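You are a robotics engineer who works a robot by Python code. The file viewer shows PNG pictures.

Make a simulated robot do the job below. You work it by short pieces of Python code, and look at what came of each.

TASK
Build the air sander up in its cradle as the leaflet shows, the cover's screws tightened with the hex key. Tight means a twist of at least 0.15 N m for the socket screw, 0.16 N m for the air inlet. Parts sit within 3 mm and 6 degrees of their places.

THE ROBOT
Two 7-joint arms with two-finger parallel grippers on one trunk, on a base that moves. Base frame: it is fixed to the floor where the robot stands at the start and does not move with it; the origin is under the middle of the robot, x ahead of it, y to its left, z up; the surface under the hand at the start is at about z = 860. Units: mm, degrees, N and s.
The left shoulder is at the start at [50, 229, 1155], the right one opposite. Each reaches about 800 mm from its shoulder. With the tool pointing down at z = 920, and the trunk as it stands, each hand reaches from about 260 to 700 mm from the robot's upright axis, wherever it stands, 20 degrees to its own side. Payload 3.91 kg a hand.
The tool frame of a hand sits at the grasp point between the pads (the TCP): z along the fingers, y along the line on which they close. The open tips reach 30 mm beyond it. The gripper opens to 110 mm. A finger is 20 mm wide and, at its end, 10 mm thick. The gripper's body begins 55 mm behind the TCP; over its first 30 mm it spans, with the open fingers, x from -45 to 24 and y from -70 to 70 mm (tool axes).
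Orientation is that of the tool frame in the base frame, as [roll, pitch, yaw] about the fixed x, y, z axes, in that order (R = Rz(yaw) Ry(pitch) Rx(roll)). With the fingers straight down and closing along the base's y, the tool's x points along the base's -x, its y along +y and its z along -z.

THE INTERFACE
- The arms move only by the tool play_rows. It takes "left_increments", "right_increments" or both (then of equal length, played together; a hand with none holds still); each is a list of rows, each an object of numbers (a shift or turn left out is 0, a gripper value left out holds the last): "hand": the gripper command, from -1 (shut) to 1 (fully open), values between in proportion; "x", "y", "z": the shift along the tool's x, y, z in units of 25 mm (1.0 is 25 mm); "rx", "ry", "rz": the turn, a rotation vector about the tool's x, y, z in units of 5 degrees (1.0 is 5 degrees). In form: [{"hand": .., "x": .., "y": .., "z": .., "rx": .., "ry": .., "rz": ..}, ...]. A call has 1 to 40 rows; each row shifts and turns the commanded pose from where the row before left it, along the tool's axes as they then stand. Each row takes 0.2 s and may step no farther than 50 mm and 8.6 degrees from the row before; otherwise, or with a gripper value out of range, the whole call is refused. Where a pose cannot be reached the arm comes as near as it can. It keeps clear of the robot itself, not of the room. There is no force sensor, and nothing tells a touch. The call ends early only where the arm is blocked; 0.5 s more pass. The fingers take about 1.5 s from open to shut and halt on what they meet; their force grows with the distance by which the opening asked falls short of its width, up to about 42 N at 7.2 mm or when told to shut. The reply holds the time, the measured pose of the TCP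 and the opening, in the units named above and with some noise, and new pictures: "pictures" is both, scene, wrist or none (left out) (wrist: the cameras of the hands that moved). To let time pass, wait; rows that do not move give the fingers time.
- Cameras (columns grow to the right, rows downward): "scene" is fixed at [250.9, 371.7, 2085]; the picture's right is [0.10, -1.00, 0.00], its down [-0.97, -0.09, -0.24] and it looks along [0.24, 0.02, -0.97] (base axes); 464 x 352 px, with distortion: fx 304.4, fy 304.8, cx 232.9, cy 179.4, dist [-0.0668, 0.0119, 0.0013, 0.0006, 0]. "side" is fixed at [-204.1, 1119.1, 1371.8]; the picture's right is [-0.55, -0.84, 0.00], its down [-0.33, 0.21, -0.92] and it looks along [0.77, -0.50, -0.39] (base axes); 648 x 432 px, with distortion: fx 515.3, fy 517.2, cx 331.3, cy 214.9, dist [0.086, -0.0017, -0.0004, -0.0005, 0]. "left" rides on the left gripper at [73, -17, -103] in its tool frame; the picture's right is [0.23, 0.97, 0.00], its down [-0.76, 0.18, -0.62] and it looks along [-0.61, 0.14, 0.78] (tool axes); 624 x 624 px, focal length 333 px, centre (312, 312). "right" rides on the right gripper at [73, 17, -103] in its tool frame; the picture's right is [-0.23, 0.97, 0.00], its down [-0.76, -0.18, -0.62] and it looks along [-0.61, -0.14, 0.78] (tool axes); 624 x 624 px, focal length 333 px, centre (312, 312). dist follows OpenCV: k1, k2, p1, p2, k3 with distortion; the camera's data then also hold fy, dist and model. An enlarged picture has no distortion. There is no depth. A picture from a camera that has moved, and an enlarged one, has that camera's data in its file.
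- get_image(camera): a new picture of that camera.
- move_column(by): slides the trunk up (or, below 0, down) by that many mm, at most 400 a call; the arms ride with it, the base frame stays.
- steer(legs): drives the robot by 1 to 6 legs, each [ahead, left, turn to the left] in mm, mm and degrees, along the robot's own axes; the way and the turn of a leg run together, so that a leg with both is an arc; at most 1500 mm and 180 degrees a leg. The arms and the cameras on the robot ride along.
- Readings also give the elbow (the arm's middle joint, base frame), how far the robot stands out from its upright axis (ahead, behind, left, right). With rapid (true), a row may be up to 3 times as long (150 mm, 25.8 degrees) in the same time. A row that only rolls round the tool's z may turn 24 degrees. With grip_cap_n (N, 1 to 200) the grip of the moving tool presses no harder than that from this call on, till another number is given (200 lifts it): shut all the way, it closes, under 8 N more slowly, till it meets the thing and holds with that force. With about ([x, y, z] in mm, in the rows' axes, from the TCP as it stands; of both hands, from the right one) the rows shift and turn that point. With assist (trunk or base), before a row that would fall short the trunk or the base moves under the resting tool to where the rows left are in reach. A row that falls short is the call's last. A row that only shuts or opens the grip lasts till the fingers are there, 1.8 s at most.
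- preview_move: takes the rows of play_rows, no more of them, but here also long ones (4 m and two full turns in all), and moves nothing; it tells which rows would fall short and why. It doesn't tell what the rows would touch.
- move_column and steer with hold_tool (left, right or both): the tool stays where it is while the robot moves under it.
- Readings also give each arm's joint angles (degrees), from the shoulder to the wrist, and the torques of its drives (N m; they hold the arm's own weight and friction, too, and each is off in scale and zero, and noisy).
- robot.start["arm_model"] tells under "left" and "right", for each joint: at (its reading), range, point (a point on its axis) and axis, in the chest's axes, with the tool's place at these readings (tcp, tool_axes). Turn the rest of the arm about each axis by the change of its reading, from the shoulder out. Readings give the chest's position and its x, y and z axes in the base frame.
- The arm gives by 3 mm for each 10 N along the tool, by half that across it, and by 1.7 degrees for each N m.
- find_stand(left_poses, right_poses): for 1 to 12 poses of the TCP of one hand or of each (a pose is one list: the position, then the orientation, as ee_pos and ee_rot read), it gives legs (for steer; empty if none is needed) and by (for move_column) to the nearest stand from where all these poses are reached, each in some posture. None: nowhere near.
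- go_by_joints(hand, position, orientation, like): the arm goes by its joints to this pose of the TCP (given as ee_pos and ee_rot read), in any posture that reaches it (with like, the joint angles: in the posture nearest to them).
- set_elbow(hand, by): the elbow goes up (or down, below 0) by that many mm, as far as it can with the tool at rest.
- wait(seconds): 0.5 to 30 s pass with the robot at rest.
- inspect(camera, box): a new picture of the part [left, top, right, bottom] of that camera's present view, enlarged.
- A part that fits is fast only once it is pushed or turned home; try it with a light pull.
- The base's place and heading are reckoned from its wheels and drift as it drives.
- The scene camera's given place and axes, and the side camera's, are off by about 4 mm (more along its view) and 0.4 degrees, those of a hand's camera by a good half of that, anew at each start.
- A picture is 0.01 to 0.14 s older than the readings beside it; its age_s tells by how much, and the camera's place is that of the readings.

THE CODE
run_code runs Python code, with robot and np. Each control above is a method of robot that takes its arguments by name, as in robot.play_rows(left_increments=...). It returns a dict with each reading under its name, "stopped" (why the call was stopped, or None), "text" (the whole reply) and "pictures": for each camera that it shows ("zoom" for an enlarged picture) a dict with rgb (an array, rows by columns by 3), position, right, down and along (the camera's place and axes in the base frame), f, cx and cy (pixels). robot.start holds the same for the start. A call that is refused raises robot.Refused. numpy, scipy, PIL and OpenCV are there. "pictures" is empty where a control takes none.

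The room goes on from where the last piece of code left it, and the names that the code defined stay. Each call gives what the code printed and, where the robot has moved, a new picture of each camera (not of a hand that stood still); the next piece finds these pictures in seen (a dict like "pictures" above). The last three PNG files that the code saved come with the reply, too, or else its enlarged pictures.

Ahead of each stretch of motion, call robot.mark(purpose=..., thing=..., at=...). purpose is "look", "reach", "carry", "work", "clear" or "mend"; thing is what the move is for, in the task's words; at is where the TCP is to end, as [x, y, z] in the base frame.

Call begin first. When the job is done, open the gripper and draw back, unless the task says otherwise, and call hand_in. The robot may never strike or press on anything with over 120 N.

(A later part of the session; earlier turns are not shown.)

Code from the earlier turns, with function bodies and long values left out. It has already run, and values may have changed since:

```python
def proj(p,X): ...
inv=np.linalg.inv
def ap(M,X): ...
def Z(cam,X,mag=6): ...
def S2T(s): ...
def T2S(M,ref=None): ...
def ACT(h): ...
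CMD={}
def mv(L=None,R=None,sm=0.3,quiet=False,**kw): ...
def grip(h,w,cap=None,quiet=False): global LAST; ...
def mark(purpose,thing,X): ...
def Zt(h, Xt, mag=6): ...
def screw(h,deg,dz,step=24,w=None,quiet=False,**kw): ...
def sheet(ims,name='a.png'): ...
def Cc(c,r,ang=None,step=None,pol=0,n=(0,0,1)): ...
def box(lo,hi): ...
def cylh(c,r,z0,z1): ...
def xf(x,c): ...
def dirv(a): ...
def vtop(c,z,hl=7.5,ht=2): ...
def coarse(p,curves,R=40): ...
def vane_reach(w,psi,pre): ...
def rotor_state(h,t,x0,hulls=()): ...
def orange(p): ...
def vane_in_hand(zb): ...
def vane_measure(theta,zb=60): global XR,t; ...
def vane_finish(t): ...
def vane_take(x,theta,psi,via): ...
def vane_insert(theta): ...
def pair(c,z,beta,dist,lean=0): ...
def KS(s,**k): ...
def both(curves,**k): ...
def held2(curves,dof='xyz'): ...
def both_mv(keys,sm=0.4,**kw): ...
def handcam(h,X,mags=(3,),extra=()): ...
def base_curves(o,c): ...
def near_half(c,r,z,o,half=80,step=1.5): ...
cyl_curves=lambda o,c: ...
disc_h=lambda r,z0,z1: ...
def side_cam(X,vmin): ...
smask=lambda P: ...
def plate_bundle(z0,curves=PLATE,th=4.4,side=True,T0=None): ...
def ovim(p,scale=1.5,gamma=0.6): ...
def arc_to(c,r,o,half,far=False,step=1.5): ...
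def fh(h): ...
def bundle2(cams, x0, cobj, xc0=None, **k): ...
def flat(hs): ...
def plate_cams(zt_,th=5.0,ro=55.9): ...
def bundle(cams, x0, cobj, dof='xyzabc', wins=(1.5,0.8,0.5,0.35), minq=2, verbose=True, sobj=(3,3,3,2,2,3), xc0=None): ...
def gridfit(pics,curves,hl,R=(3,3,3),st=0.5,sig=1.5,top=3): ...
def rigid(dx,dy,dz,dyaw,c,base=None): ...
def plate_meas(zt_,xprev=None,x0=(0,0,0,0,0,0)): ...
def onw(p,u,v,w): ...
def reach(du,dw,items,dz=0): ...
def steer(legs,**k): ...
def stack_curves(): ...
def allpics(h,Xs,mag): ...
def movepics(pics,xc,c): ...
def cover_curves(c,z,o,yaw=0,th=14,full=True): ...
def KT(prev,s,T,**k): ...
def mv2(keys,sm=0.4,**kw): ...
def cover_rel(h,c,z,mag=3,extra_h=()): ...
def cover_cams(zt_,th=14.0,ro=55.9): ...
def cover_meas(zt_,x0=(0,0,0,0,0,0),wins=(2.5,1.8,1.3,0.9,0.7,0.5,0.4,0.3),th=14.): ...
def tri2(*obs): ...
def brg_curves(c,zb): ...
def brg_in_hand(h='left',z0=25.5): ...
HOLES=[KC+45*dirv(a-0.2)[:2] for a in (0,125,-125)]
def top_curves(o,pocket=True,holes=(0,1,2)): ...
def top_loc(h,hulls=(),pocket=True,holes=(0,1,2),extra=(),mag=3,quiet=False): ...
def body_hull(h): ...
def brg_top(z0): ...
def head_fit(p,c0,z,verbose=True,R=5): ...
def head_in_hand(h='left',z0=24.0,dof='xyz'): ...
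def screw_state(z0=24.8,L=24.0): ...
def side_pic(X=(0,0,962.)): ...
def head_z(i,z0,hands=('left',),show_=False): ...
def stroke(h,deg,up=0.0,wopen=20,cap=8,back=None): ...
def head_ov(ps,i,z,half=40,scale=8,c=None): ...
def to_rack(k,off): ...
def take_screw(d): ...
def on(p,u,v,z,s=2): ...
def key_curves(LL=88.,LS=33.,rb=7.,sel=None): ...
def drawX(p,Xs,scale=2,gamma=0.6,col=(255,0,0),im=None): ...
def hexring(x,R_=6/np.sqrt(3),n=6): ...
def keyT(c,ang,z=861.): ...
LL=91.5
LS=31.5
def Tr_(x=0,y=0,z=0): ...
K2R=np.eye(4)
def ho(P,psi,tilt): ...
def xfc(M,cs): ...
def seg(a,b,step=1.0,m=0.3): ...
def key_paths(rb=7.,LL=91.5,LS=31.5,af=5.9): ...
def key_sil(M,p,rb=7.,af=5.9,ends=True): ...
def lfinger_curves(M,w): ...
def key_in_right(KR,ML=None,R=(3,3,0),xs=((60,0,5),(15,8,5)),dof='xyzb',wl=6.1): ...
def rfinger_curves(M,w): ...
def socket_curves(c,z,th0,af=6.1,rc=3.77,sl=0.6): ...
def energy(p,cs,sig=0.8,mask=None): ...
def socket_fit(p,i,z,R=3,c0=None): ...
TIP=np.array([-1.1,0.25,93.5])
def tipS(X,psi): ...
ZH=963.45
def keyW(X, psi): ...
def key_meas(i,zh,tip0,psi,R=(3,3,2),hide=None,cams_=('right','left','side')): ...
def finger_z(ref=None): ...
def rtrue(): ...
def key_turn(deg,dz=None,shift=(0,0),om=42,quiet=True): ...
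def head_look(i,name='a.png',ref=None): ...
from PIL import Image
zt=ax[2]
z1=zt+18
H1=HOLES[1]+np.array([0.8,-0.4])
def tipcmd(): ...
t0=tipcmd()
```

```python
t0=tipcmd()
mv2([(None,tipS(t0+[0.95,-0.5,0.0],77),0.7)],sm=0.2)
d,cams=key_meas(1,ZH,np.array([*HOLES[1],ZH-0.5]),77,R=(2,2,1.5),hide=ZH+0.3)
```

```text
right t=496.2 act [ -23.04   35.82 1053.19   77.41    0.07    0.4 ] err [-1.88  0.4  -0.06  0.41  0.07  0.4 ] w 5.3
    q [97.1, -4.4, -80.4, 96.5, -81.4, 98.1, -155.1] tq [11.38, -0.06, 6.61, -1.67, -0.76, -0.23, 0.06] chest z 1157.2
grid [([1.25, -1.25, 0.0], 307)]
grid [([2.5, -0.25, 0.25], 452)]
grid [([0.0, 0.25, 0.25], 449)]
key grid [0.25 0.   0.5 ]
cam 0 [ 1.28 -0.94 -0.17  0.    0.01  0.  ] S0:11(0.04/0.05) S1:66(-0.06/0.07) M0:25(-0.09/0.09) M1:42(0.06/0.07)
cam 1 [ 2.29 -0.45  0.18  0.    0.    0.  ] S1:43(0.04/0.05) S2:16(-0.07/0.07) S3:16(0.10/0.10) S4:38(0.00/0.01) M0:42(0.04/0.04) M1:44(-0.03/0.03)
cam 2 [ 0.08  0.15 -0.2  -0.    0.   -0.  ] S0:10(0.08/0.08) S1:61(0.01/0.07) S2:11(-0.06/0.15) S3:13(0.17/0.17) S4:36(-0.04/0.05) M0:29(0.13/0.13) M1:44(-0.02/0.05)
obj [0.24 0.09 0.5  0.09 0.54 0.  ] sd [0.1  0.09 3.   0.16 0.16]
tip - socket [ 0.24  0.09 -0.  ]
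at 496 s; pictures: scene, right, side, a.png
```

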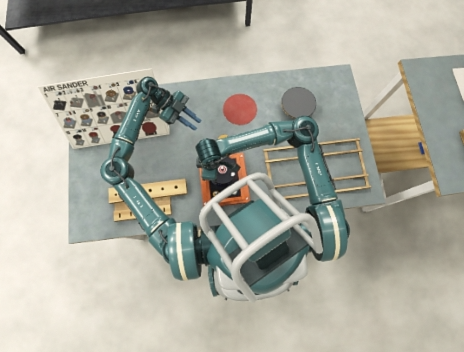

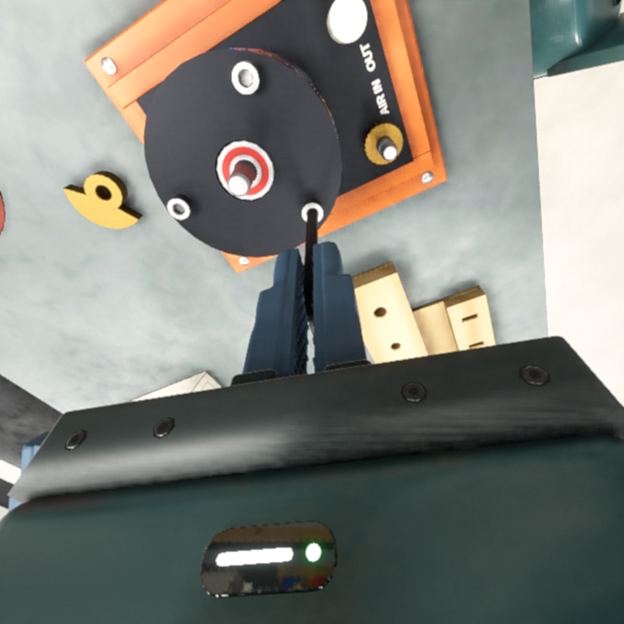

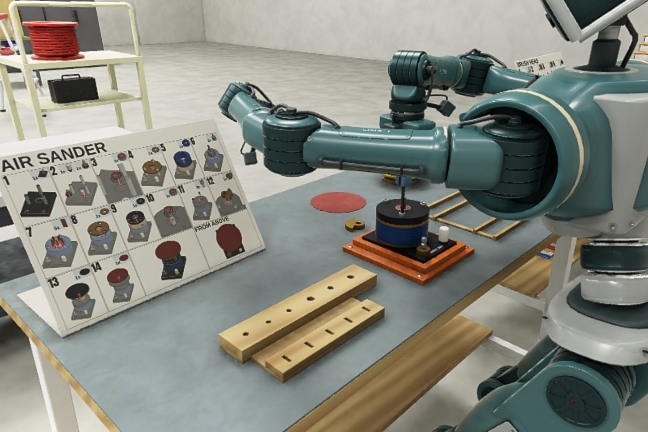

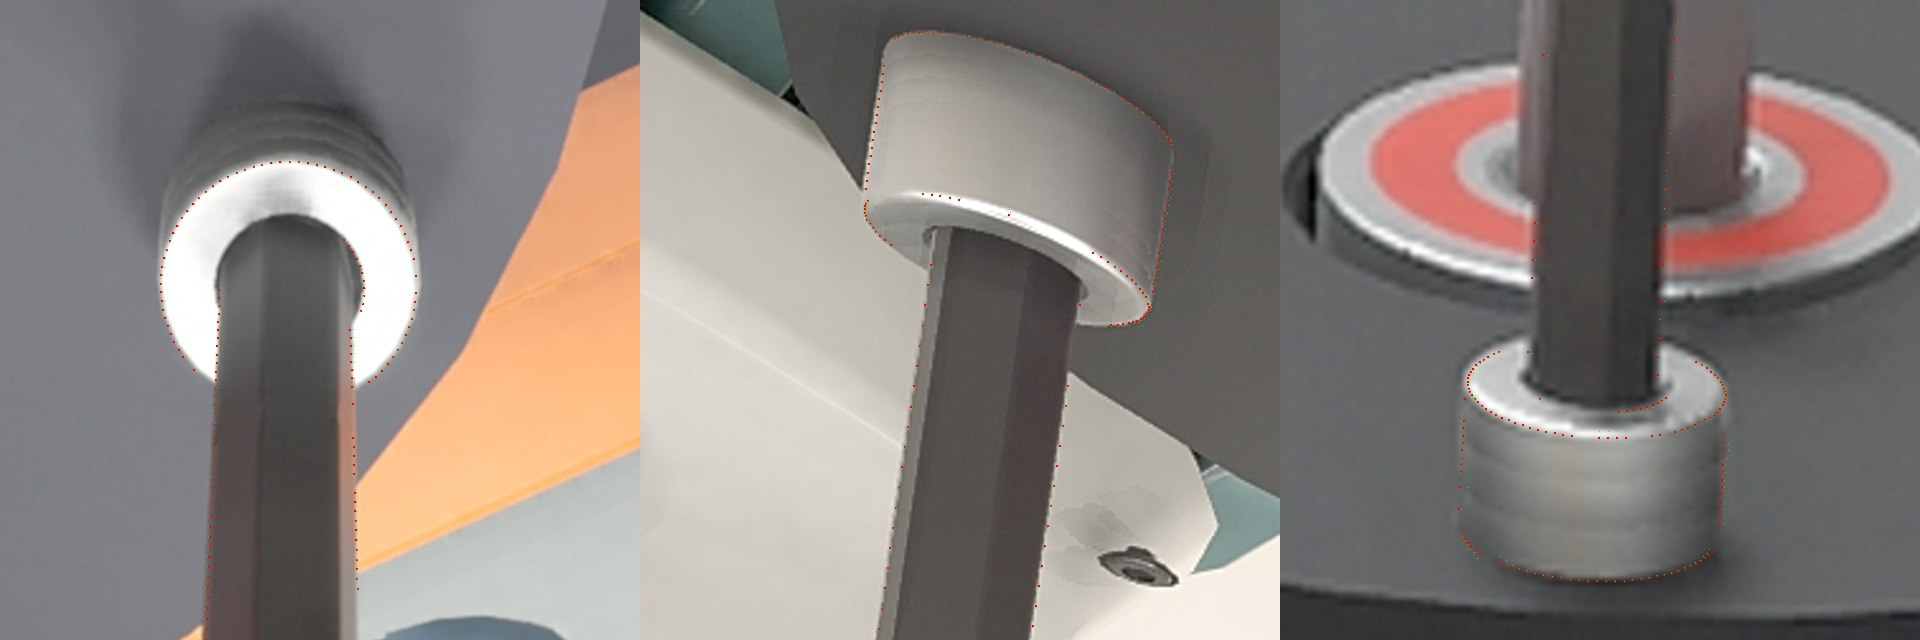

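```python
t0=tipcmd(); print(t0, t0[:2]-HOLES[1])
TQ=[]
mv2([(None,tipS(t0+[-1.3,-0.1,-1.9],77),0.6)],sm=0.2)
key_turn(170)
a,b,p=head_look(1); sheet([a,b],'a.png')
```

```text
[-21.152  36.552 959.75 ] [ 4.53 -0.6 ]
right t=497.4 act [ -22.75   34.58 1051.83   77.36   -0.02    0.35] err [-0.3  -0.75  0.48  0.36 -0.02  0.35] w 5.3
    q [97.0, -4.3, -80.5, 96.8, -81.6, 97.9, -154.9] tq [11.11, 1.07, 6.25, -1.41, -0.82, 0.0, 0.0] chest z 1157.2
psi cmd -93.0 err 0.19 tilt (-0.51 -0.40) dz 0.42 w 5.30 tq5-7 [-0.9, -0.9, 0.23] j7 12.6
at 502 s; pictures: scene, right, side, a.png
```

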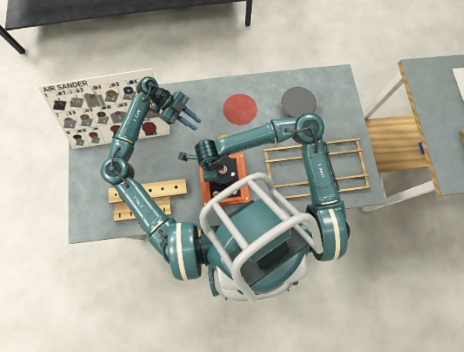

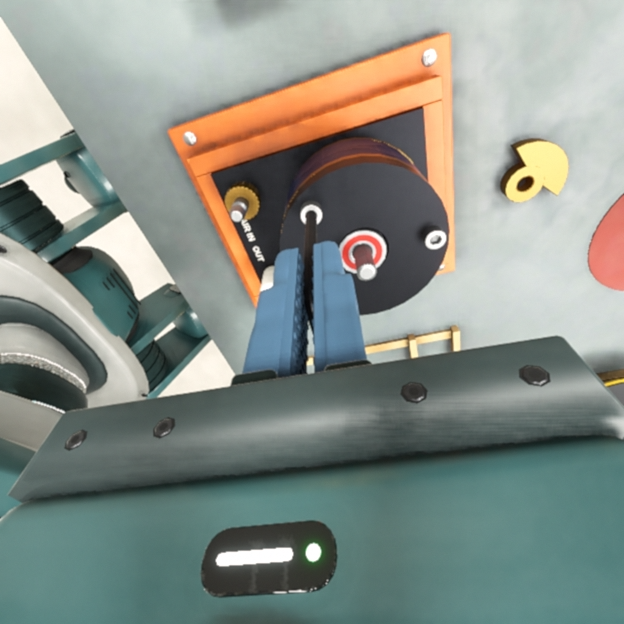

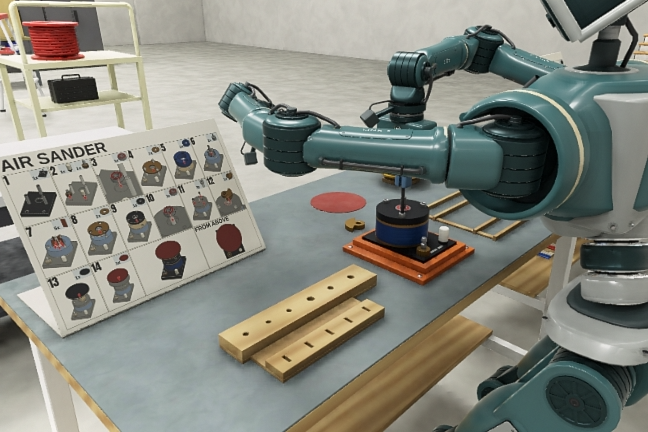

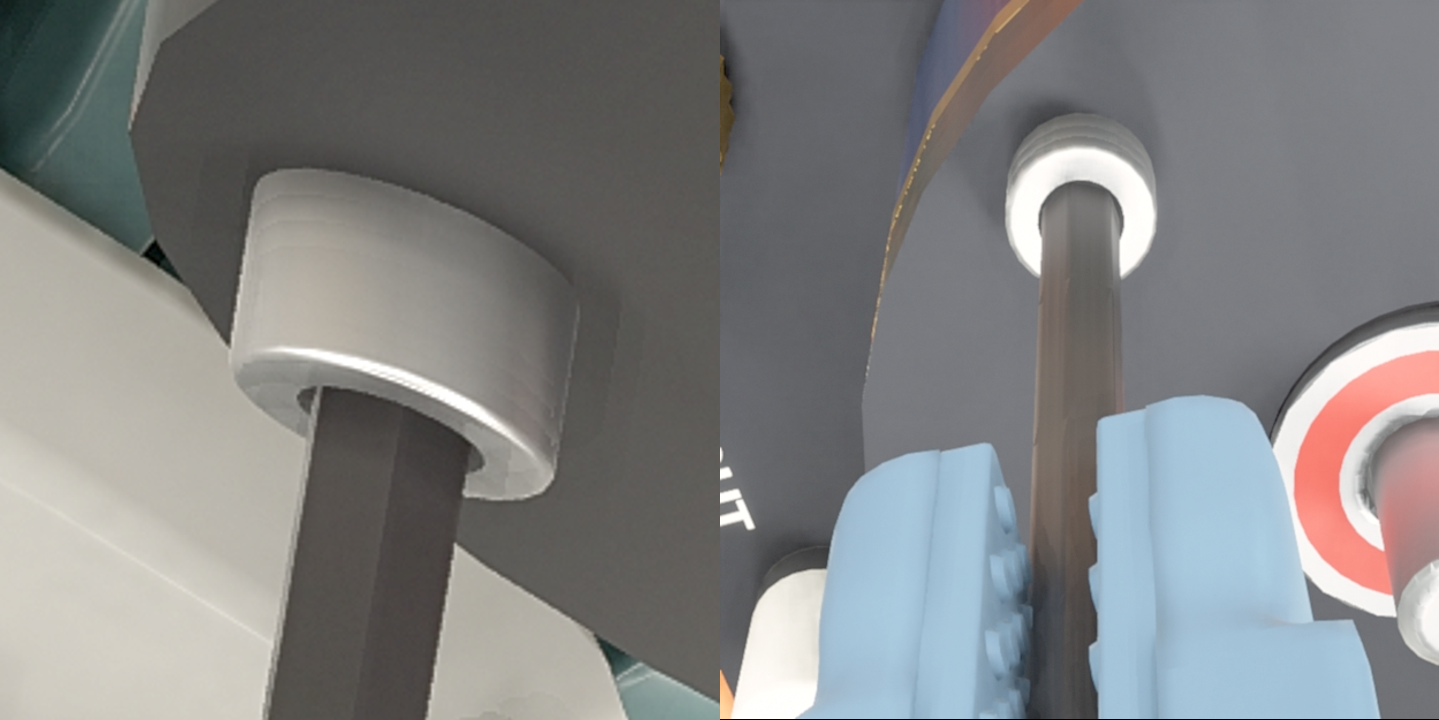

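```python
def tipact(): return ap(S2T(ACT('right')),TIP[None])[0]
print(tipact()-tipcmd())
key_turn(60,shift=(-1.3,-1.6)); print(tipact()-tipcmd())
key_turn(30); 
a,b,p=head_look(1); sheet([a,b],'a.png')
```

```text
[-0.627 -0.591  0.431]
psi cmd -153.0 err 0.79 tilt (-0.09 -0.82) dz 0.22 w 7.30 tq5-7 [0.22, 0.37, 0.55] j7 69.6
[0.018 1.242 0.225]
psi cmd -183.0 err 0.44 tilt (-0.06 -0.59) dz 1.02 w 8.70 tq5-7 [0.75, 0.47, 0.28] j7 98.3
at 505 s; pictures: scene, right, side, a.png
```

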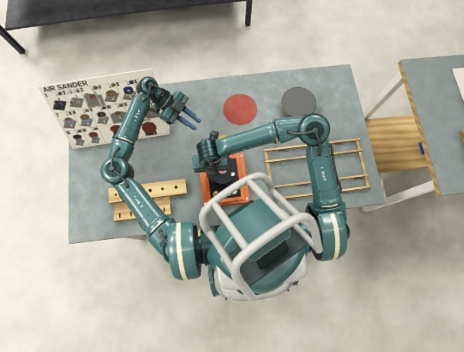

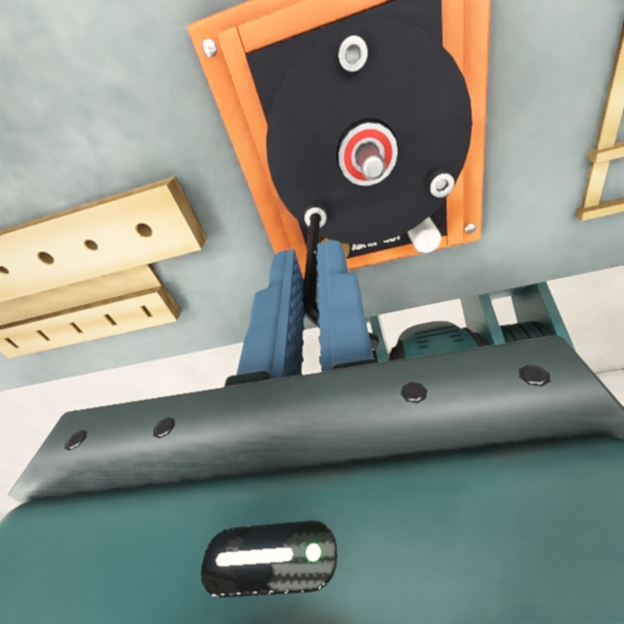

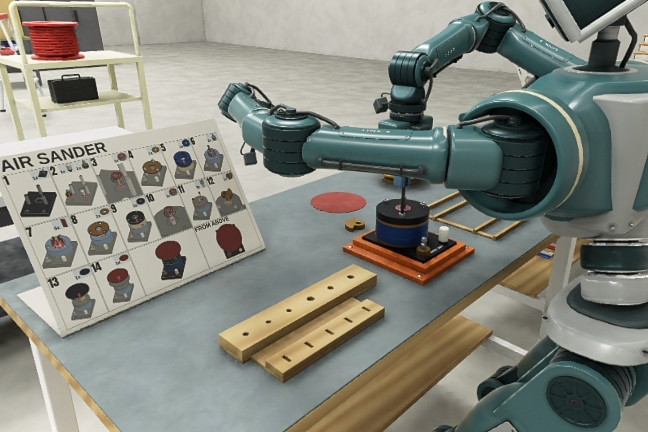

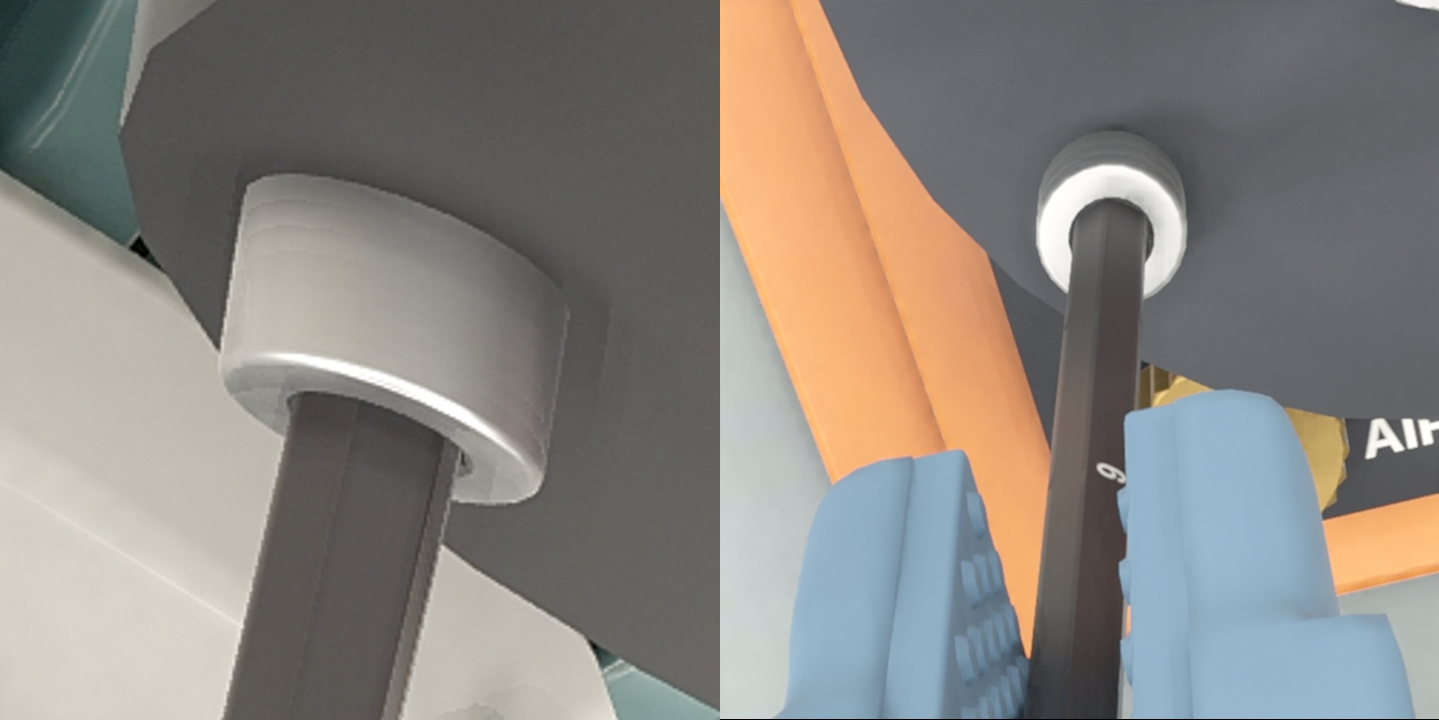

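```python
q=Zt('right',np.array([0,0,10.]),3.5)
p=Z('left',np.array([*HOLES[1],1010.]),2.5)
s=side_pic((*HOLES[1],1010))
sheet([ovim(q,1.1,0.5),ovim(p,1.1,0.5),ovim(s,1.3,0.6)],'a.png')
```

```text
at 505 s; pictures: none, as the robot has not moved
```

View a.png

```text
The path a.png is not an absolute path, it should start with `/`. Maybe you meant /a.png?
```

```python
sheet([ovim(q,1.1,0.5),ovim(p,1.1,0.5),ovim(s,1.3,0.6)],'b.png')
print(K2R.round(2),LL,LS)
```

```text
[[ 0.  0.  1.  0.]
 [-1.  0.  0.  0.]
 [ 0. -1.  0.  0.]
 [ 0.  0.  0.  1.]] 91.5 31.5
at 505 s; pictures: none, as the robot has not moved
```

```python
import os
print(os.getcwd(), os.path.getsize('b.png'), Image.open('b.png').size)
sheet([ovim(q,1.1,0.5),ovim(p,1.1,0.5)],'a.png'); ovim(s,1.3,0.6).save('c.png')
```

```text
/workdir/runs/start0 1452757 (2214, 686)
at 505 s; pictures: a.png, c.png
```

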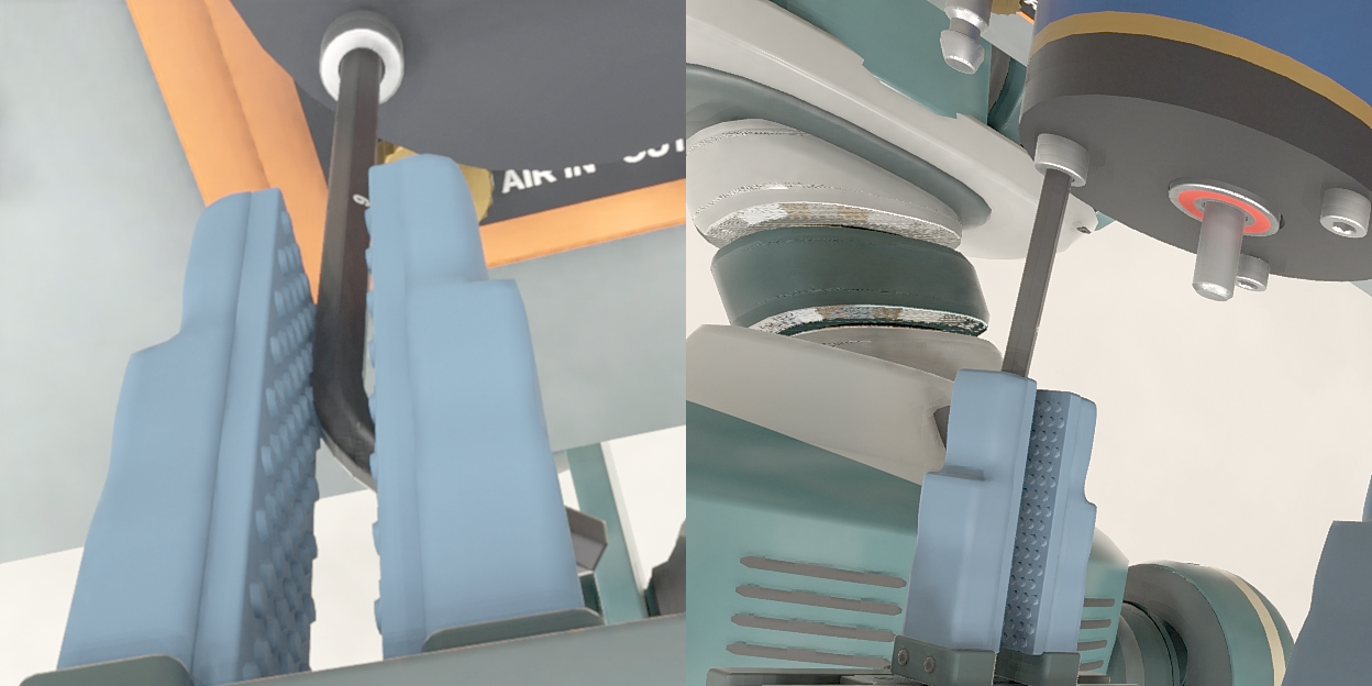

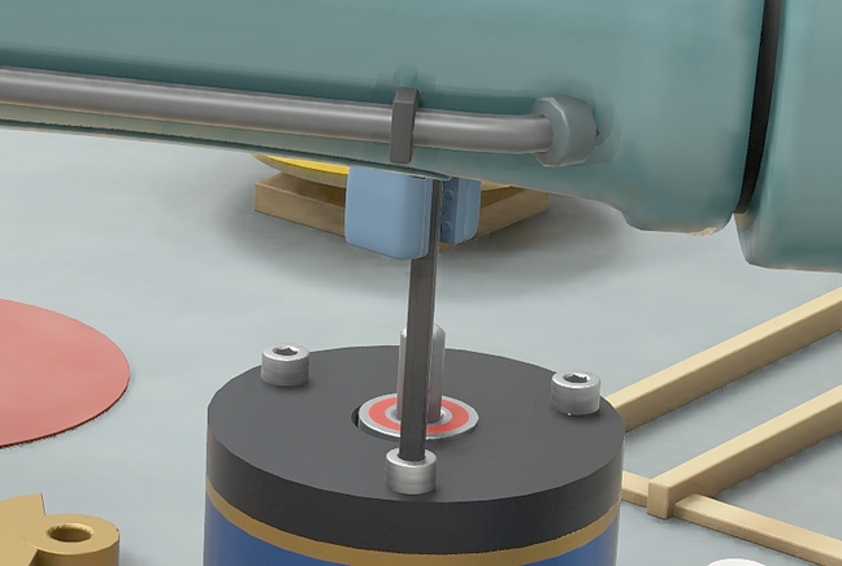

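```python
ovim(s,0.5,0.6).save('c.png')
```

```text
at 505 s; pictures: c.png
```

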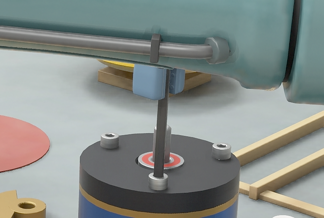

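```python
def key_tilt(i,zh,psi,ztip,tilt0=(0,0),RT=6,cams_=('right','left','side'),top=55):
    cams=[]; xc0=[]; c=np.array([*HOLES[i],zh]); tip0=np.array([*HOLES[i],ztip]); MK0=keyW(tip0,psi); shaft=cylh((0,0),6.5,955,982.5)
    Tt=S2T(ACT('right')); FH=flat(fh('right'))
    for cam in cams_:
        if cam=='side': p=side_pic((*HOLES[i],zh+22))
        else: p=Z(cam,np.array([*HOLES[i],zh+22]),4.5 if cam=='left' else 6)
        o=p['position']; st=[Cc((*HOLES[i],zh),3.77,step=6),Cc((*HOLES[i],zh-0.3),6.4,step=4)]
        if cam!='right':
            for k in (-1,1):
                a=np.degrees(np.arctan2(o[1]-c[1],o[0]-c[0]))+k*89; q=HOLES[i]+6.48*dirv(a)[:2]; st.append(seg((*q,zh-7.5),(*q,zh-0.8),step=0.4))
            st.append(arc_to((*HOLES[i],zh-8),6.45,o,75,step=4))
        g=gridfit([p],st,[shaft] if cam!='right' else FH,R=(3.5,3.5,0) if cam=='right' else ((3,3,2.5) if cam=='left' else (0.5,0.5,0.5)),st=0.25,top=1,sig=1.0)
        hk=ap(Tr_(*g)@MK0,box((10,-4.2,-4.2),(LL,4.2,4.2)))
        cams.append(dict(pics=[p],static=st,hs=flat([hk]+([shaft] if cam!='right' else [])),hm=FH+flat([shaft] if cam!='right' else []),sig=(3,3,1.5 if cam!='right' else 0.8,0.05,0.05,0.05) if cam!='side' else (0.4,0.4,0.4,0.02,0.02,0.02),c=c)); xc0.append(np.r_[g,0,0,0])
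    def curves(M,p): return [(X_[m],T_[m],0) for X_,T_,_ in key_sil(M,p)[:2] for m in [(X_[:,2]<zh+top)&(X_[:,2]>zh+2)] if m.sum()>2]
    best=[]
    for cm in cams: energy(cm['pics'][0],cm['static'],sig=1.5)
    for a in np.arange(-RT,RT+.01,0.4)+tilt0[0]:
        for b in np.arange(-RT,RT+.01,0.4)+tilt0[1]:
            Mo=xf(np.array([0,0,0,a,b,0]),c); sc=0
            for cm,xc in zip(cams,xc0):
                p=cm['pics'][0]
                if 'mv0' not in cm: cm['mv0']=curves(MK0,p)
                for X_,T_,_ in cm['mv0']:
                    X_=ap(Mo,X_[::3])+xc[:3]; T_=T_[::3]@Mo[:3,:3].T
                    P=proj(p,X_); t=proj(p,X_+0.01*T_)-P; t/=np.linalg.norm(t,axis=1)[:,None]; H,W=p['gx'].shape[:2]
                    u=np.clip(np.round(P[:,0]).astype(int),0,W-1); v=np.clip(np.round(P[:,1]).astype(int),0,H-1)
                    sc+=np.sqrt(np.minimum(np.linalg.norm(p['gx'][v,u]*t[:,1:2]-p['gy'][v,u]*t[:,0:1],axis=-1),8)).mean()
            best.append((sc,a,b))
    best.sort(reverse=True); print(np.round(best[:3],2))
    M1=xf(np.array([0,0,0,best[0][1],best[0][2],0]),c)@MK0
    for cm in cams: cm['moving']=curves(M1,cm['pics'][0])
    x,obs=bundle(cams,np.zeros(6),c,dof='xyab',wins=(0.7,0.5,0.35,0.25),xc0=xc0,minq=1.2,sobj=(1,1,1,2,2,1))
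    M=xf(x[-6:],c)@M1
    print('corner W',M[:3,3].round(2),'tip W',ap(M,np.array([[LL,0,0.]]))[0].round(2),'tilt',np.degrees(np.arccos(-M[2,0])).round(2))
    KR_=inv(Tt)@xf(x[:6],c)@M
    print('in tool: corner',KR_[:3,3].round(2),'tip',ap(KR_,np.array([[LL,0,0.]]))[0].round(2))
    sheet([ovim(cm['pics'][0],600/cm['pics'][0]['rgb'].shape[1],0.6) for cm in cams],'a.png')
    return M,KR_,cams,x
M,KR_,cams,x=key_tilt(1,962.55,-135,958.5)
```

```text
grid [([1.25, -2.0, 0.0], 309)]
grid [([1.5, -0.5, 0.75], 464)]
grid [([0.25, 0.25, 0.5], 447)]
[[15.27 -2.8  -2.  ]
 [14.96 -2.8  -2.4 ]
 [14.95 -3.2  -2.8 ]]
cam 0 [ 1.14 -1.93 -0.21  0.   -0.   -0.  ] S1:45(-0.03/0.06) M0:14(0.04/0.04) M1:47(-0.01/0.04)
cam 1 [2.7  0.27 1.19 0.   0.   0.  ] S1:28(-0.01/0.05) S2:16(-0.05/0.05) S3:16(0.07/0.07) S4:38(-0.01/0.02) M0:53(-0.03/0.03) M1:53(0.03/0.03)
cam 2 [ 0.18  0.08  0.03 -0.    0.    0.  ] S1:40(-0.01/0.05) S2:14(-0.15/0.19) S3:13(0.02/0.06) S4:35(-0.02/0.04) M0:52(0.09/0.09) M1:50(-0.14/0.14)
obj [-0.16  0.13  0.    0.23 -0.34  0.  ] sd [0.11 0.08 0.11 0.16]
corner W [ -29.41   41.2  1049.84] tip W [-25.68  37.1  958.51] tilt 3.48
in tool: corner [-7.   -2.84  1.87] tip [-2.98  2.03 93.15]
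at 505 s; pictures: a.png
```

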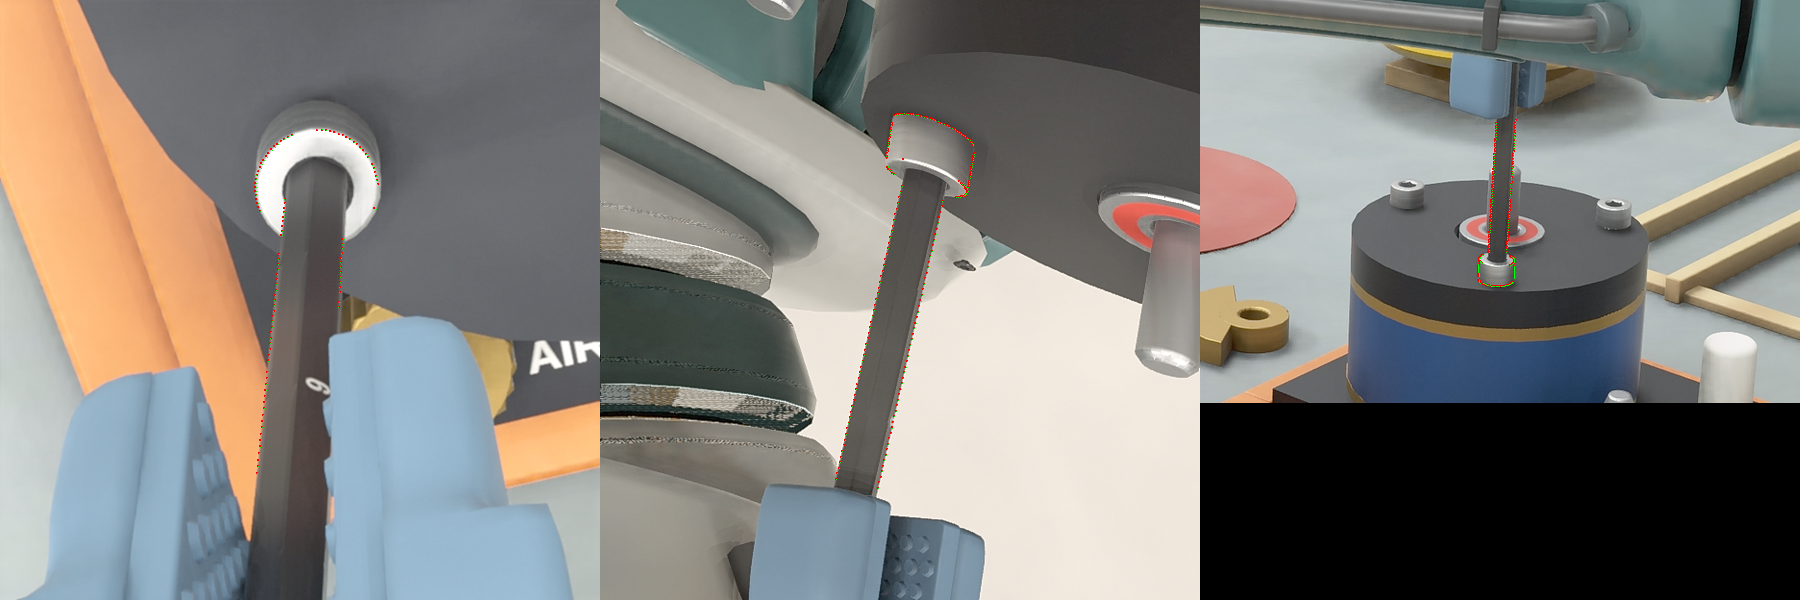

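```python
q=Zt('right',np.array([-20,12,2.]),5)
ims=[]
for tw in (40,48,56):
    R_=xf(np.array([0,0,0,0,0,0.]),np.zeros(3))
    # twist about the key's own long axis
    from scipy.spatial.transform import Rotation as Ro
    Mx=np.eye(4); Mx[:3,:3]=Ro.from_rotvec([np.radians(-(tw-48)),0,0]).as_matrix()
    KRt=KR_@Mx
    print(tw,ap(KRt,np.array([[0,LS,0.]]))[0].round(1))
    ims.append(drawX(q,[c_[0] for c_ in key_sil(KRt,q)],scale=1,gamma=0.5))
sheet(ims,'a.png')
```

```text
40 [-31.3  17.2   1.9]
48 [-28.3  20.4   1.6]
56 [-24.8  23.1   1.3]
at 505 s; pictures: a.png
```

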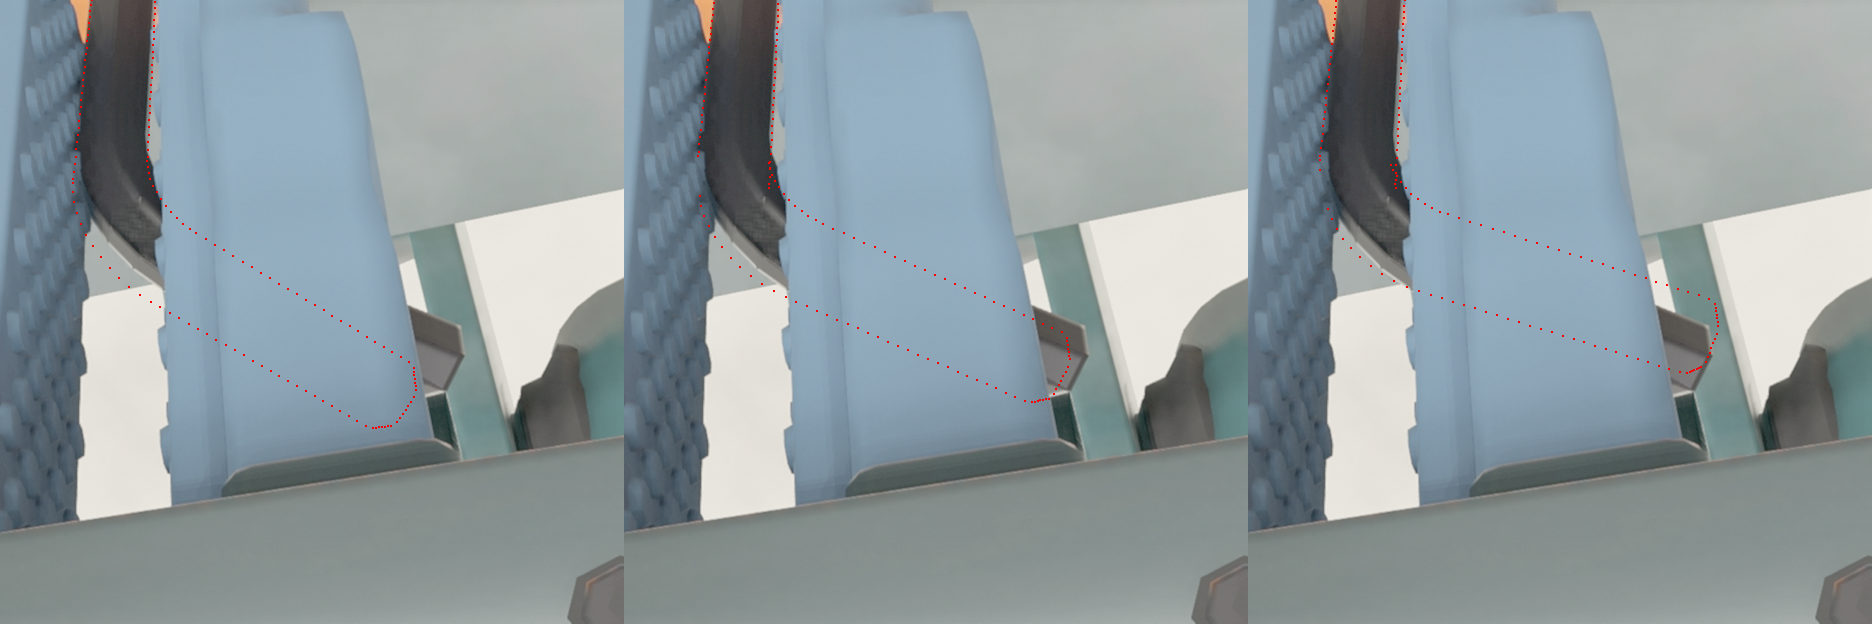

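```python
def tipS2(X,psi,tip):
    s=np.array([0,0,0,psi,0,0.]); s[:3]=np.array(X,float)-S2T(s)[:3,:3]@np.array(tip,float); return s
tipA=np.array([-3.0,2.0,93.3]); tipB=np.array([-2.5,0.25,93.3])
XA=ap(S2T(CMD['right']),tipA[None])[0]; XB=np.array([*(HOLES[1]+[1.7,-1.8]),XA[2]]); print(XA,XB)
mark('mend','hex key twisted in the fingers',tipS2(XB,-131,tipB))
keys=[KS(tipS2(XA+(XB-XA)*min(1,2*f),-183+52*f,tipA+(tipB-tipA)*f),v=200,om=30) for f in (0.25,0.5,0.75,1.0)]
mv(R=keys,sm=0.2,grip_cap_n=12)
M,KR_,cams,x=key_tilt(1,962.6,-132,958.5)
```

```text
[-25.741  33.204 957.147] [-23.982  35.352 957.147]
right t=507.9 act [ -21.25   43.1  1053.18 -130.84    0.58   -0.06] err [ 1.28  5.7   2.73  0.16  0.58 -0.06] w 0.0
    q [112.0, -4.2, -93.0, 96.2, -69.0, 82.9, 49.5] tq [9.85, 1.19, 4.87, -0.7, 1.03, 1.32, -0.05] chest z 1156.7
grid [([1.75, 0.25, 0.0], 307)]
grid [([2.0, -0.25, 1.0], 456)]
grid [([0.25, 0.5, 0.5], 445)]
[[12.67  4.4  -5.2 ]
 [12.57  4.4  -5.6 ]
 [12.54  4.8  -5.6 ]]
cam 0 [1.7  0.27 0.05 0.   0.   0.  ] S1:52(0.02/0.06) M0:5(-0.18/0.18) M1:15(0.03/0.05)
cam 1 [2.69 0.28 1.23 0.   0.   0.  ] S1:29(-0.02/0.06) S2:16(-0.06/0.06) S3:16(0.07/0.07) S4:38(-0.02/0.02) M0:53(-0.02/0.03) M1:54(0.03/0.03)
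cam 2 [ 0.14  0.08 -0.01 -0.    0.    0.  ] S1:38(-0.02/0.06) S2:11(-0.13/0.16) S3:14(0.03/0.08) S4:35(-0.01/0.03) M0:54(0.04/0.05) M1:40(-0.21/0.21)
obj [-0.32 -0.26  0.   -0.13  0.67  0.  ] sd [0.11 0.09 0.14 0.16]
corner W [ -32.91   30.39 1049.48] tip W [-25.68  37.19 958.52] tilt 6.23
in tool: corner [-15.96   0.61   3.49] tip [-7.02  1.73 94.54]
at 508 s; pictures: scene, right, side, a.png
```

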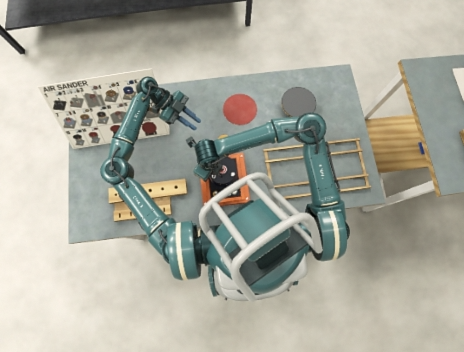

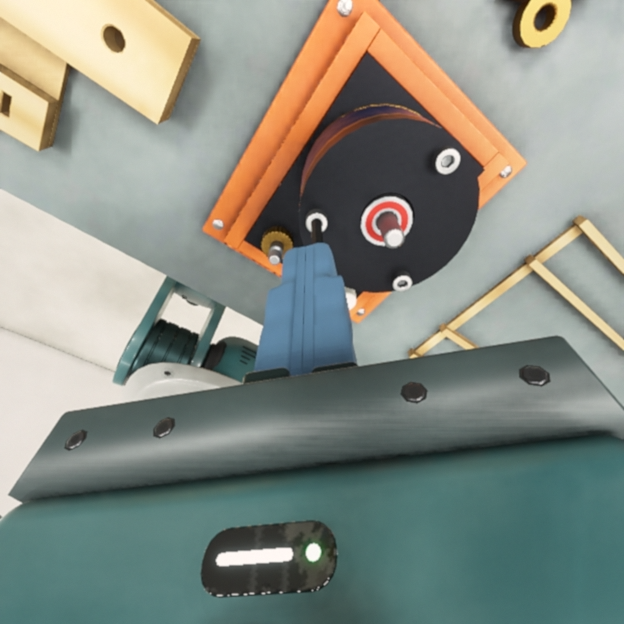

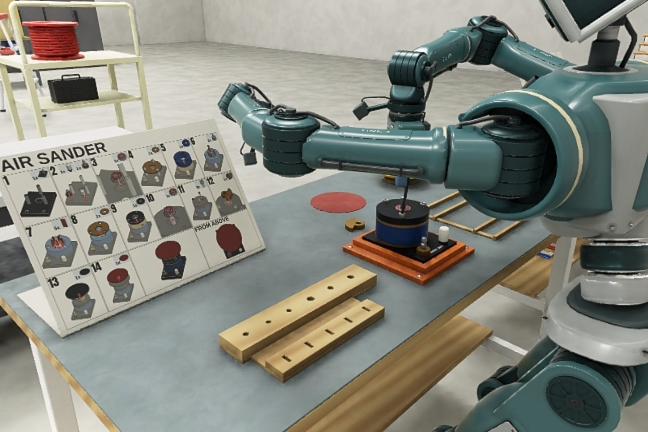

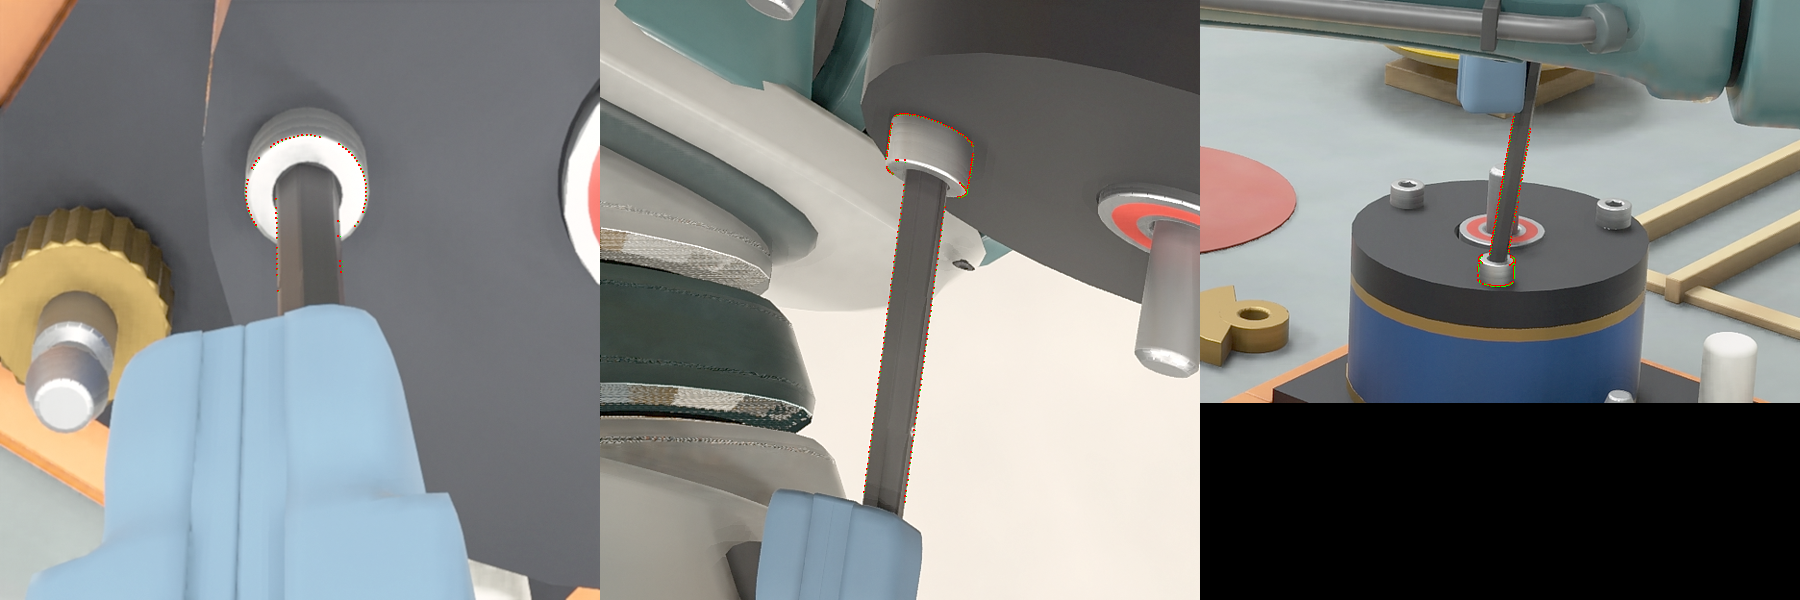

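```python
KRd=Tr_(1.0,0.25,2.0)@inv(K2R)
sT=T2S(M@inv(KRd),ref=CMD['right']); print(sT.round(2),CMD['right'].round(2))
sT[:3]+=[1.7,-1.5,-1.2]; sT[4]-=0.4
mark('mend','hex key',sT)
grip('right',17,cap=200)
mv2([(None,sT,1.1)],sm=0.3)
M,KR_,cams,x=key_tilt(1,962.6,-132,958.5,tilt0=(4.3,-4.5),RT=2.4)
```

```text
[ -33.92   29.67 1051.36 -131.99    6.21    0.51] [ -22.53   37.4  1050.45 -131.      0.      0.  ]
right t=508.4 act [ -23.33   39.49 1051.52 -130.77    0.16    0.24] err [-0.79  2.09  1.08  0.23  0.16  0.24] w 17.1
    q [112.0, -4.2, -93.1, 96.5, -68.9, 83.2, 49.6] tq [10.23, 1.93, 6.37, -2.34, 0.04, 0.11, 0.05] chest z 1156.7
right t=510.3 act [ -31.22   29.05 1052.25 -131.75    5.59    0.44] err [ 1.    0.88  2.08  0.24 -0.21 -0.07] w 17.1
    q [113.4, -0.7, -92.9, 104.3, -72.8, 78.7, 55.5] tq [9.97, 2.26, 6.12, -1.52, -0.21, -0.16, 0.08] chest z 1156.8
grid [([2.5, -1.75, 0.0], 303)]
grid [([2.25, 0.0, 1.0], 462)]
grid [([0.25, 0.5, 0.5], 446)]
[[14.43  4.3  -3.3 ]
 [14.31  3.9  -2.9 ]
 [14.21  4.7  -3.7 ]]
cam 0 [ 2.58 -1.74  0.   -0.   -0.   -0.  ] S1:55(0.00/0.05) M0:10(-0.11/0.12) M1:52(0.01/0.01)
cam 1 [2.83 0.35 1.19 0.01 0.   0.  ] S1:30(-0.05/0.07) S2:16(-0.05/0.05) S3:16(0.06/0.06) S4:38(-0.01/0.02) M0:53(-0.03/0.04) M1:54(0.03/0.03)
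cam 2 [ 0.17  0.11 -0.   -0.   -0.    0.  ] S1:38(-0.01/0.06) S2:13(-0.09/0.11) S3:12(0.03/0.10) S4:34(-0.02/0.03) M0:51(0.03/0.04) M1:30(-0.20/0.20)
obj [-0.27 -0.24  0.   -0.39  0.48  0.  ] sd [0.11 0.09 0.13 0.16]
corner W [ -30.24   30.96 1049.69] tip W [-25.75  37.19 958.51] tilt 4.82
in tool: corner [2.24 2.51 2.8 ] tip [ 0.96  1.02 94.28]
at 510 s; pictures: scene, right, side, a.png
```

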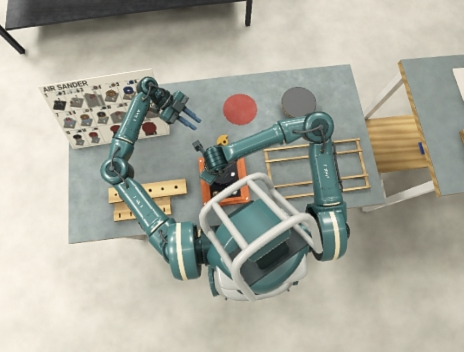

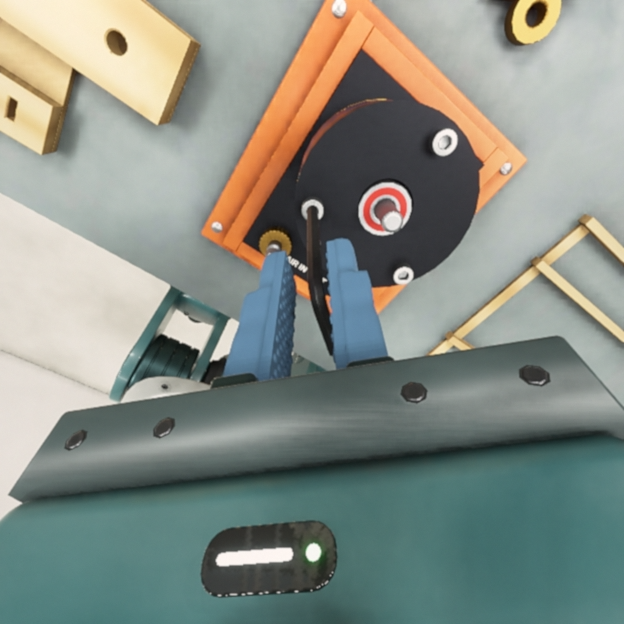

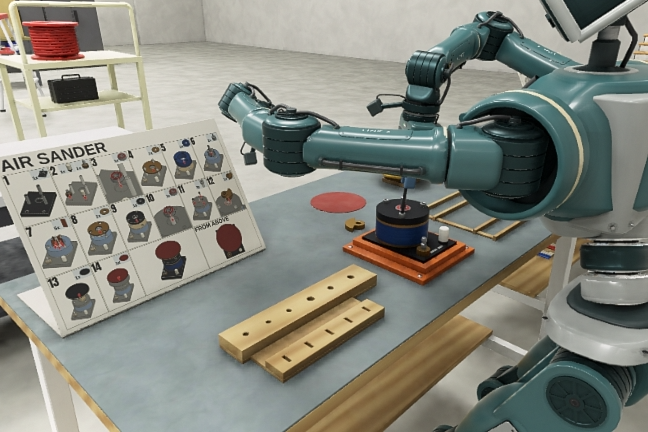

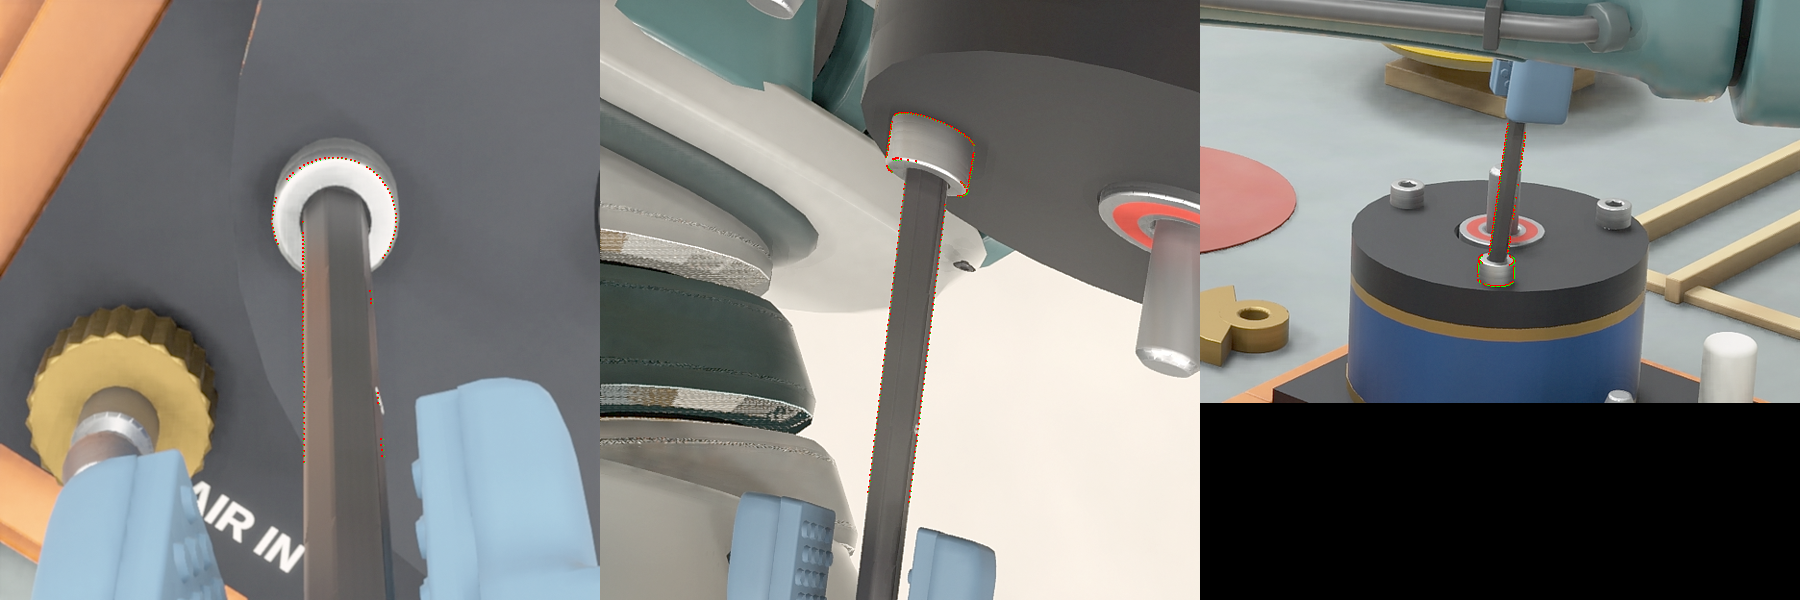

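```python
q=Zt('right',np.array([-8,3,4.]),4)
ims=[]
for tw in (0,6,12):
    Mx=np.eye(4); Mx[:3,:3]=Ro.from_rotvec([np.radians(-tw),0,0]).as_matrix()
    KRt=KR_@Mx
    print(tw,ap(KRt,np.array([[0,LS,0.]]))[0].round(1))
    ims.append(drawX(q,[c_[0] for c_ in key_sil(KRt,q)],scale=1,gamma=0.5))
sheet(ims,'a.png')
p=Z('left',np.array([-35,25,1040.]),3); ovim(p,1,0.5).save('c.png')
```

```text
0 [-29.3   2.4   2.4]
6 [-29.1   5.7   2.4]
12 [-28.6   8.9   2.5]
at 510 s; pictures: a.png, c.png
```

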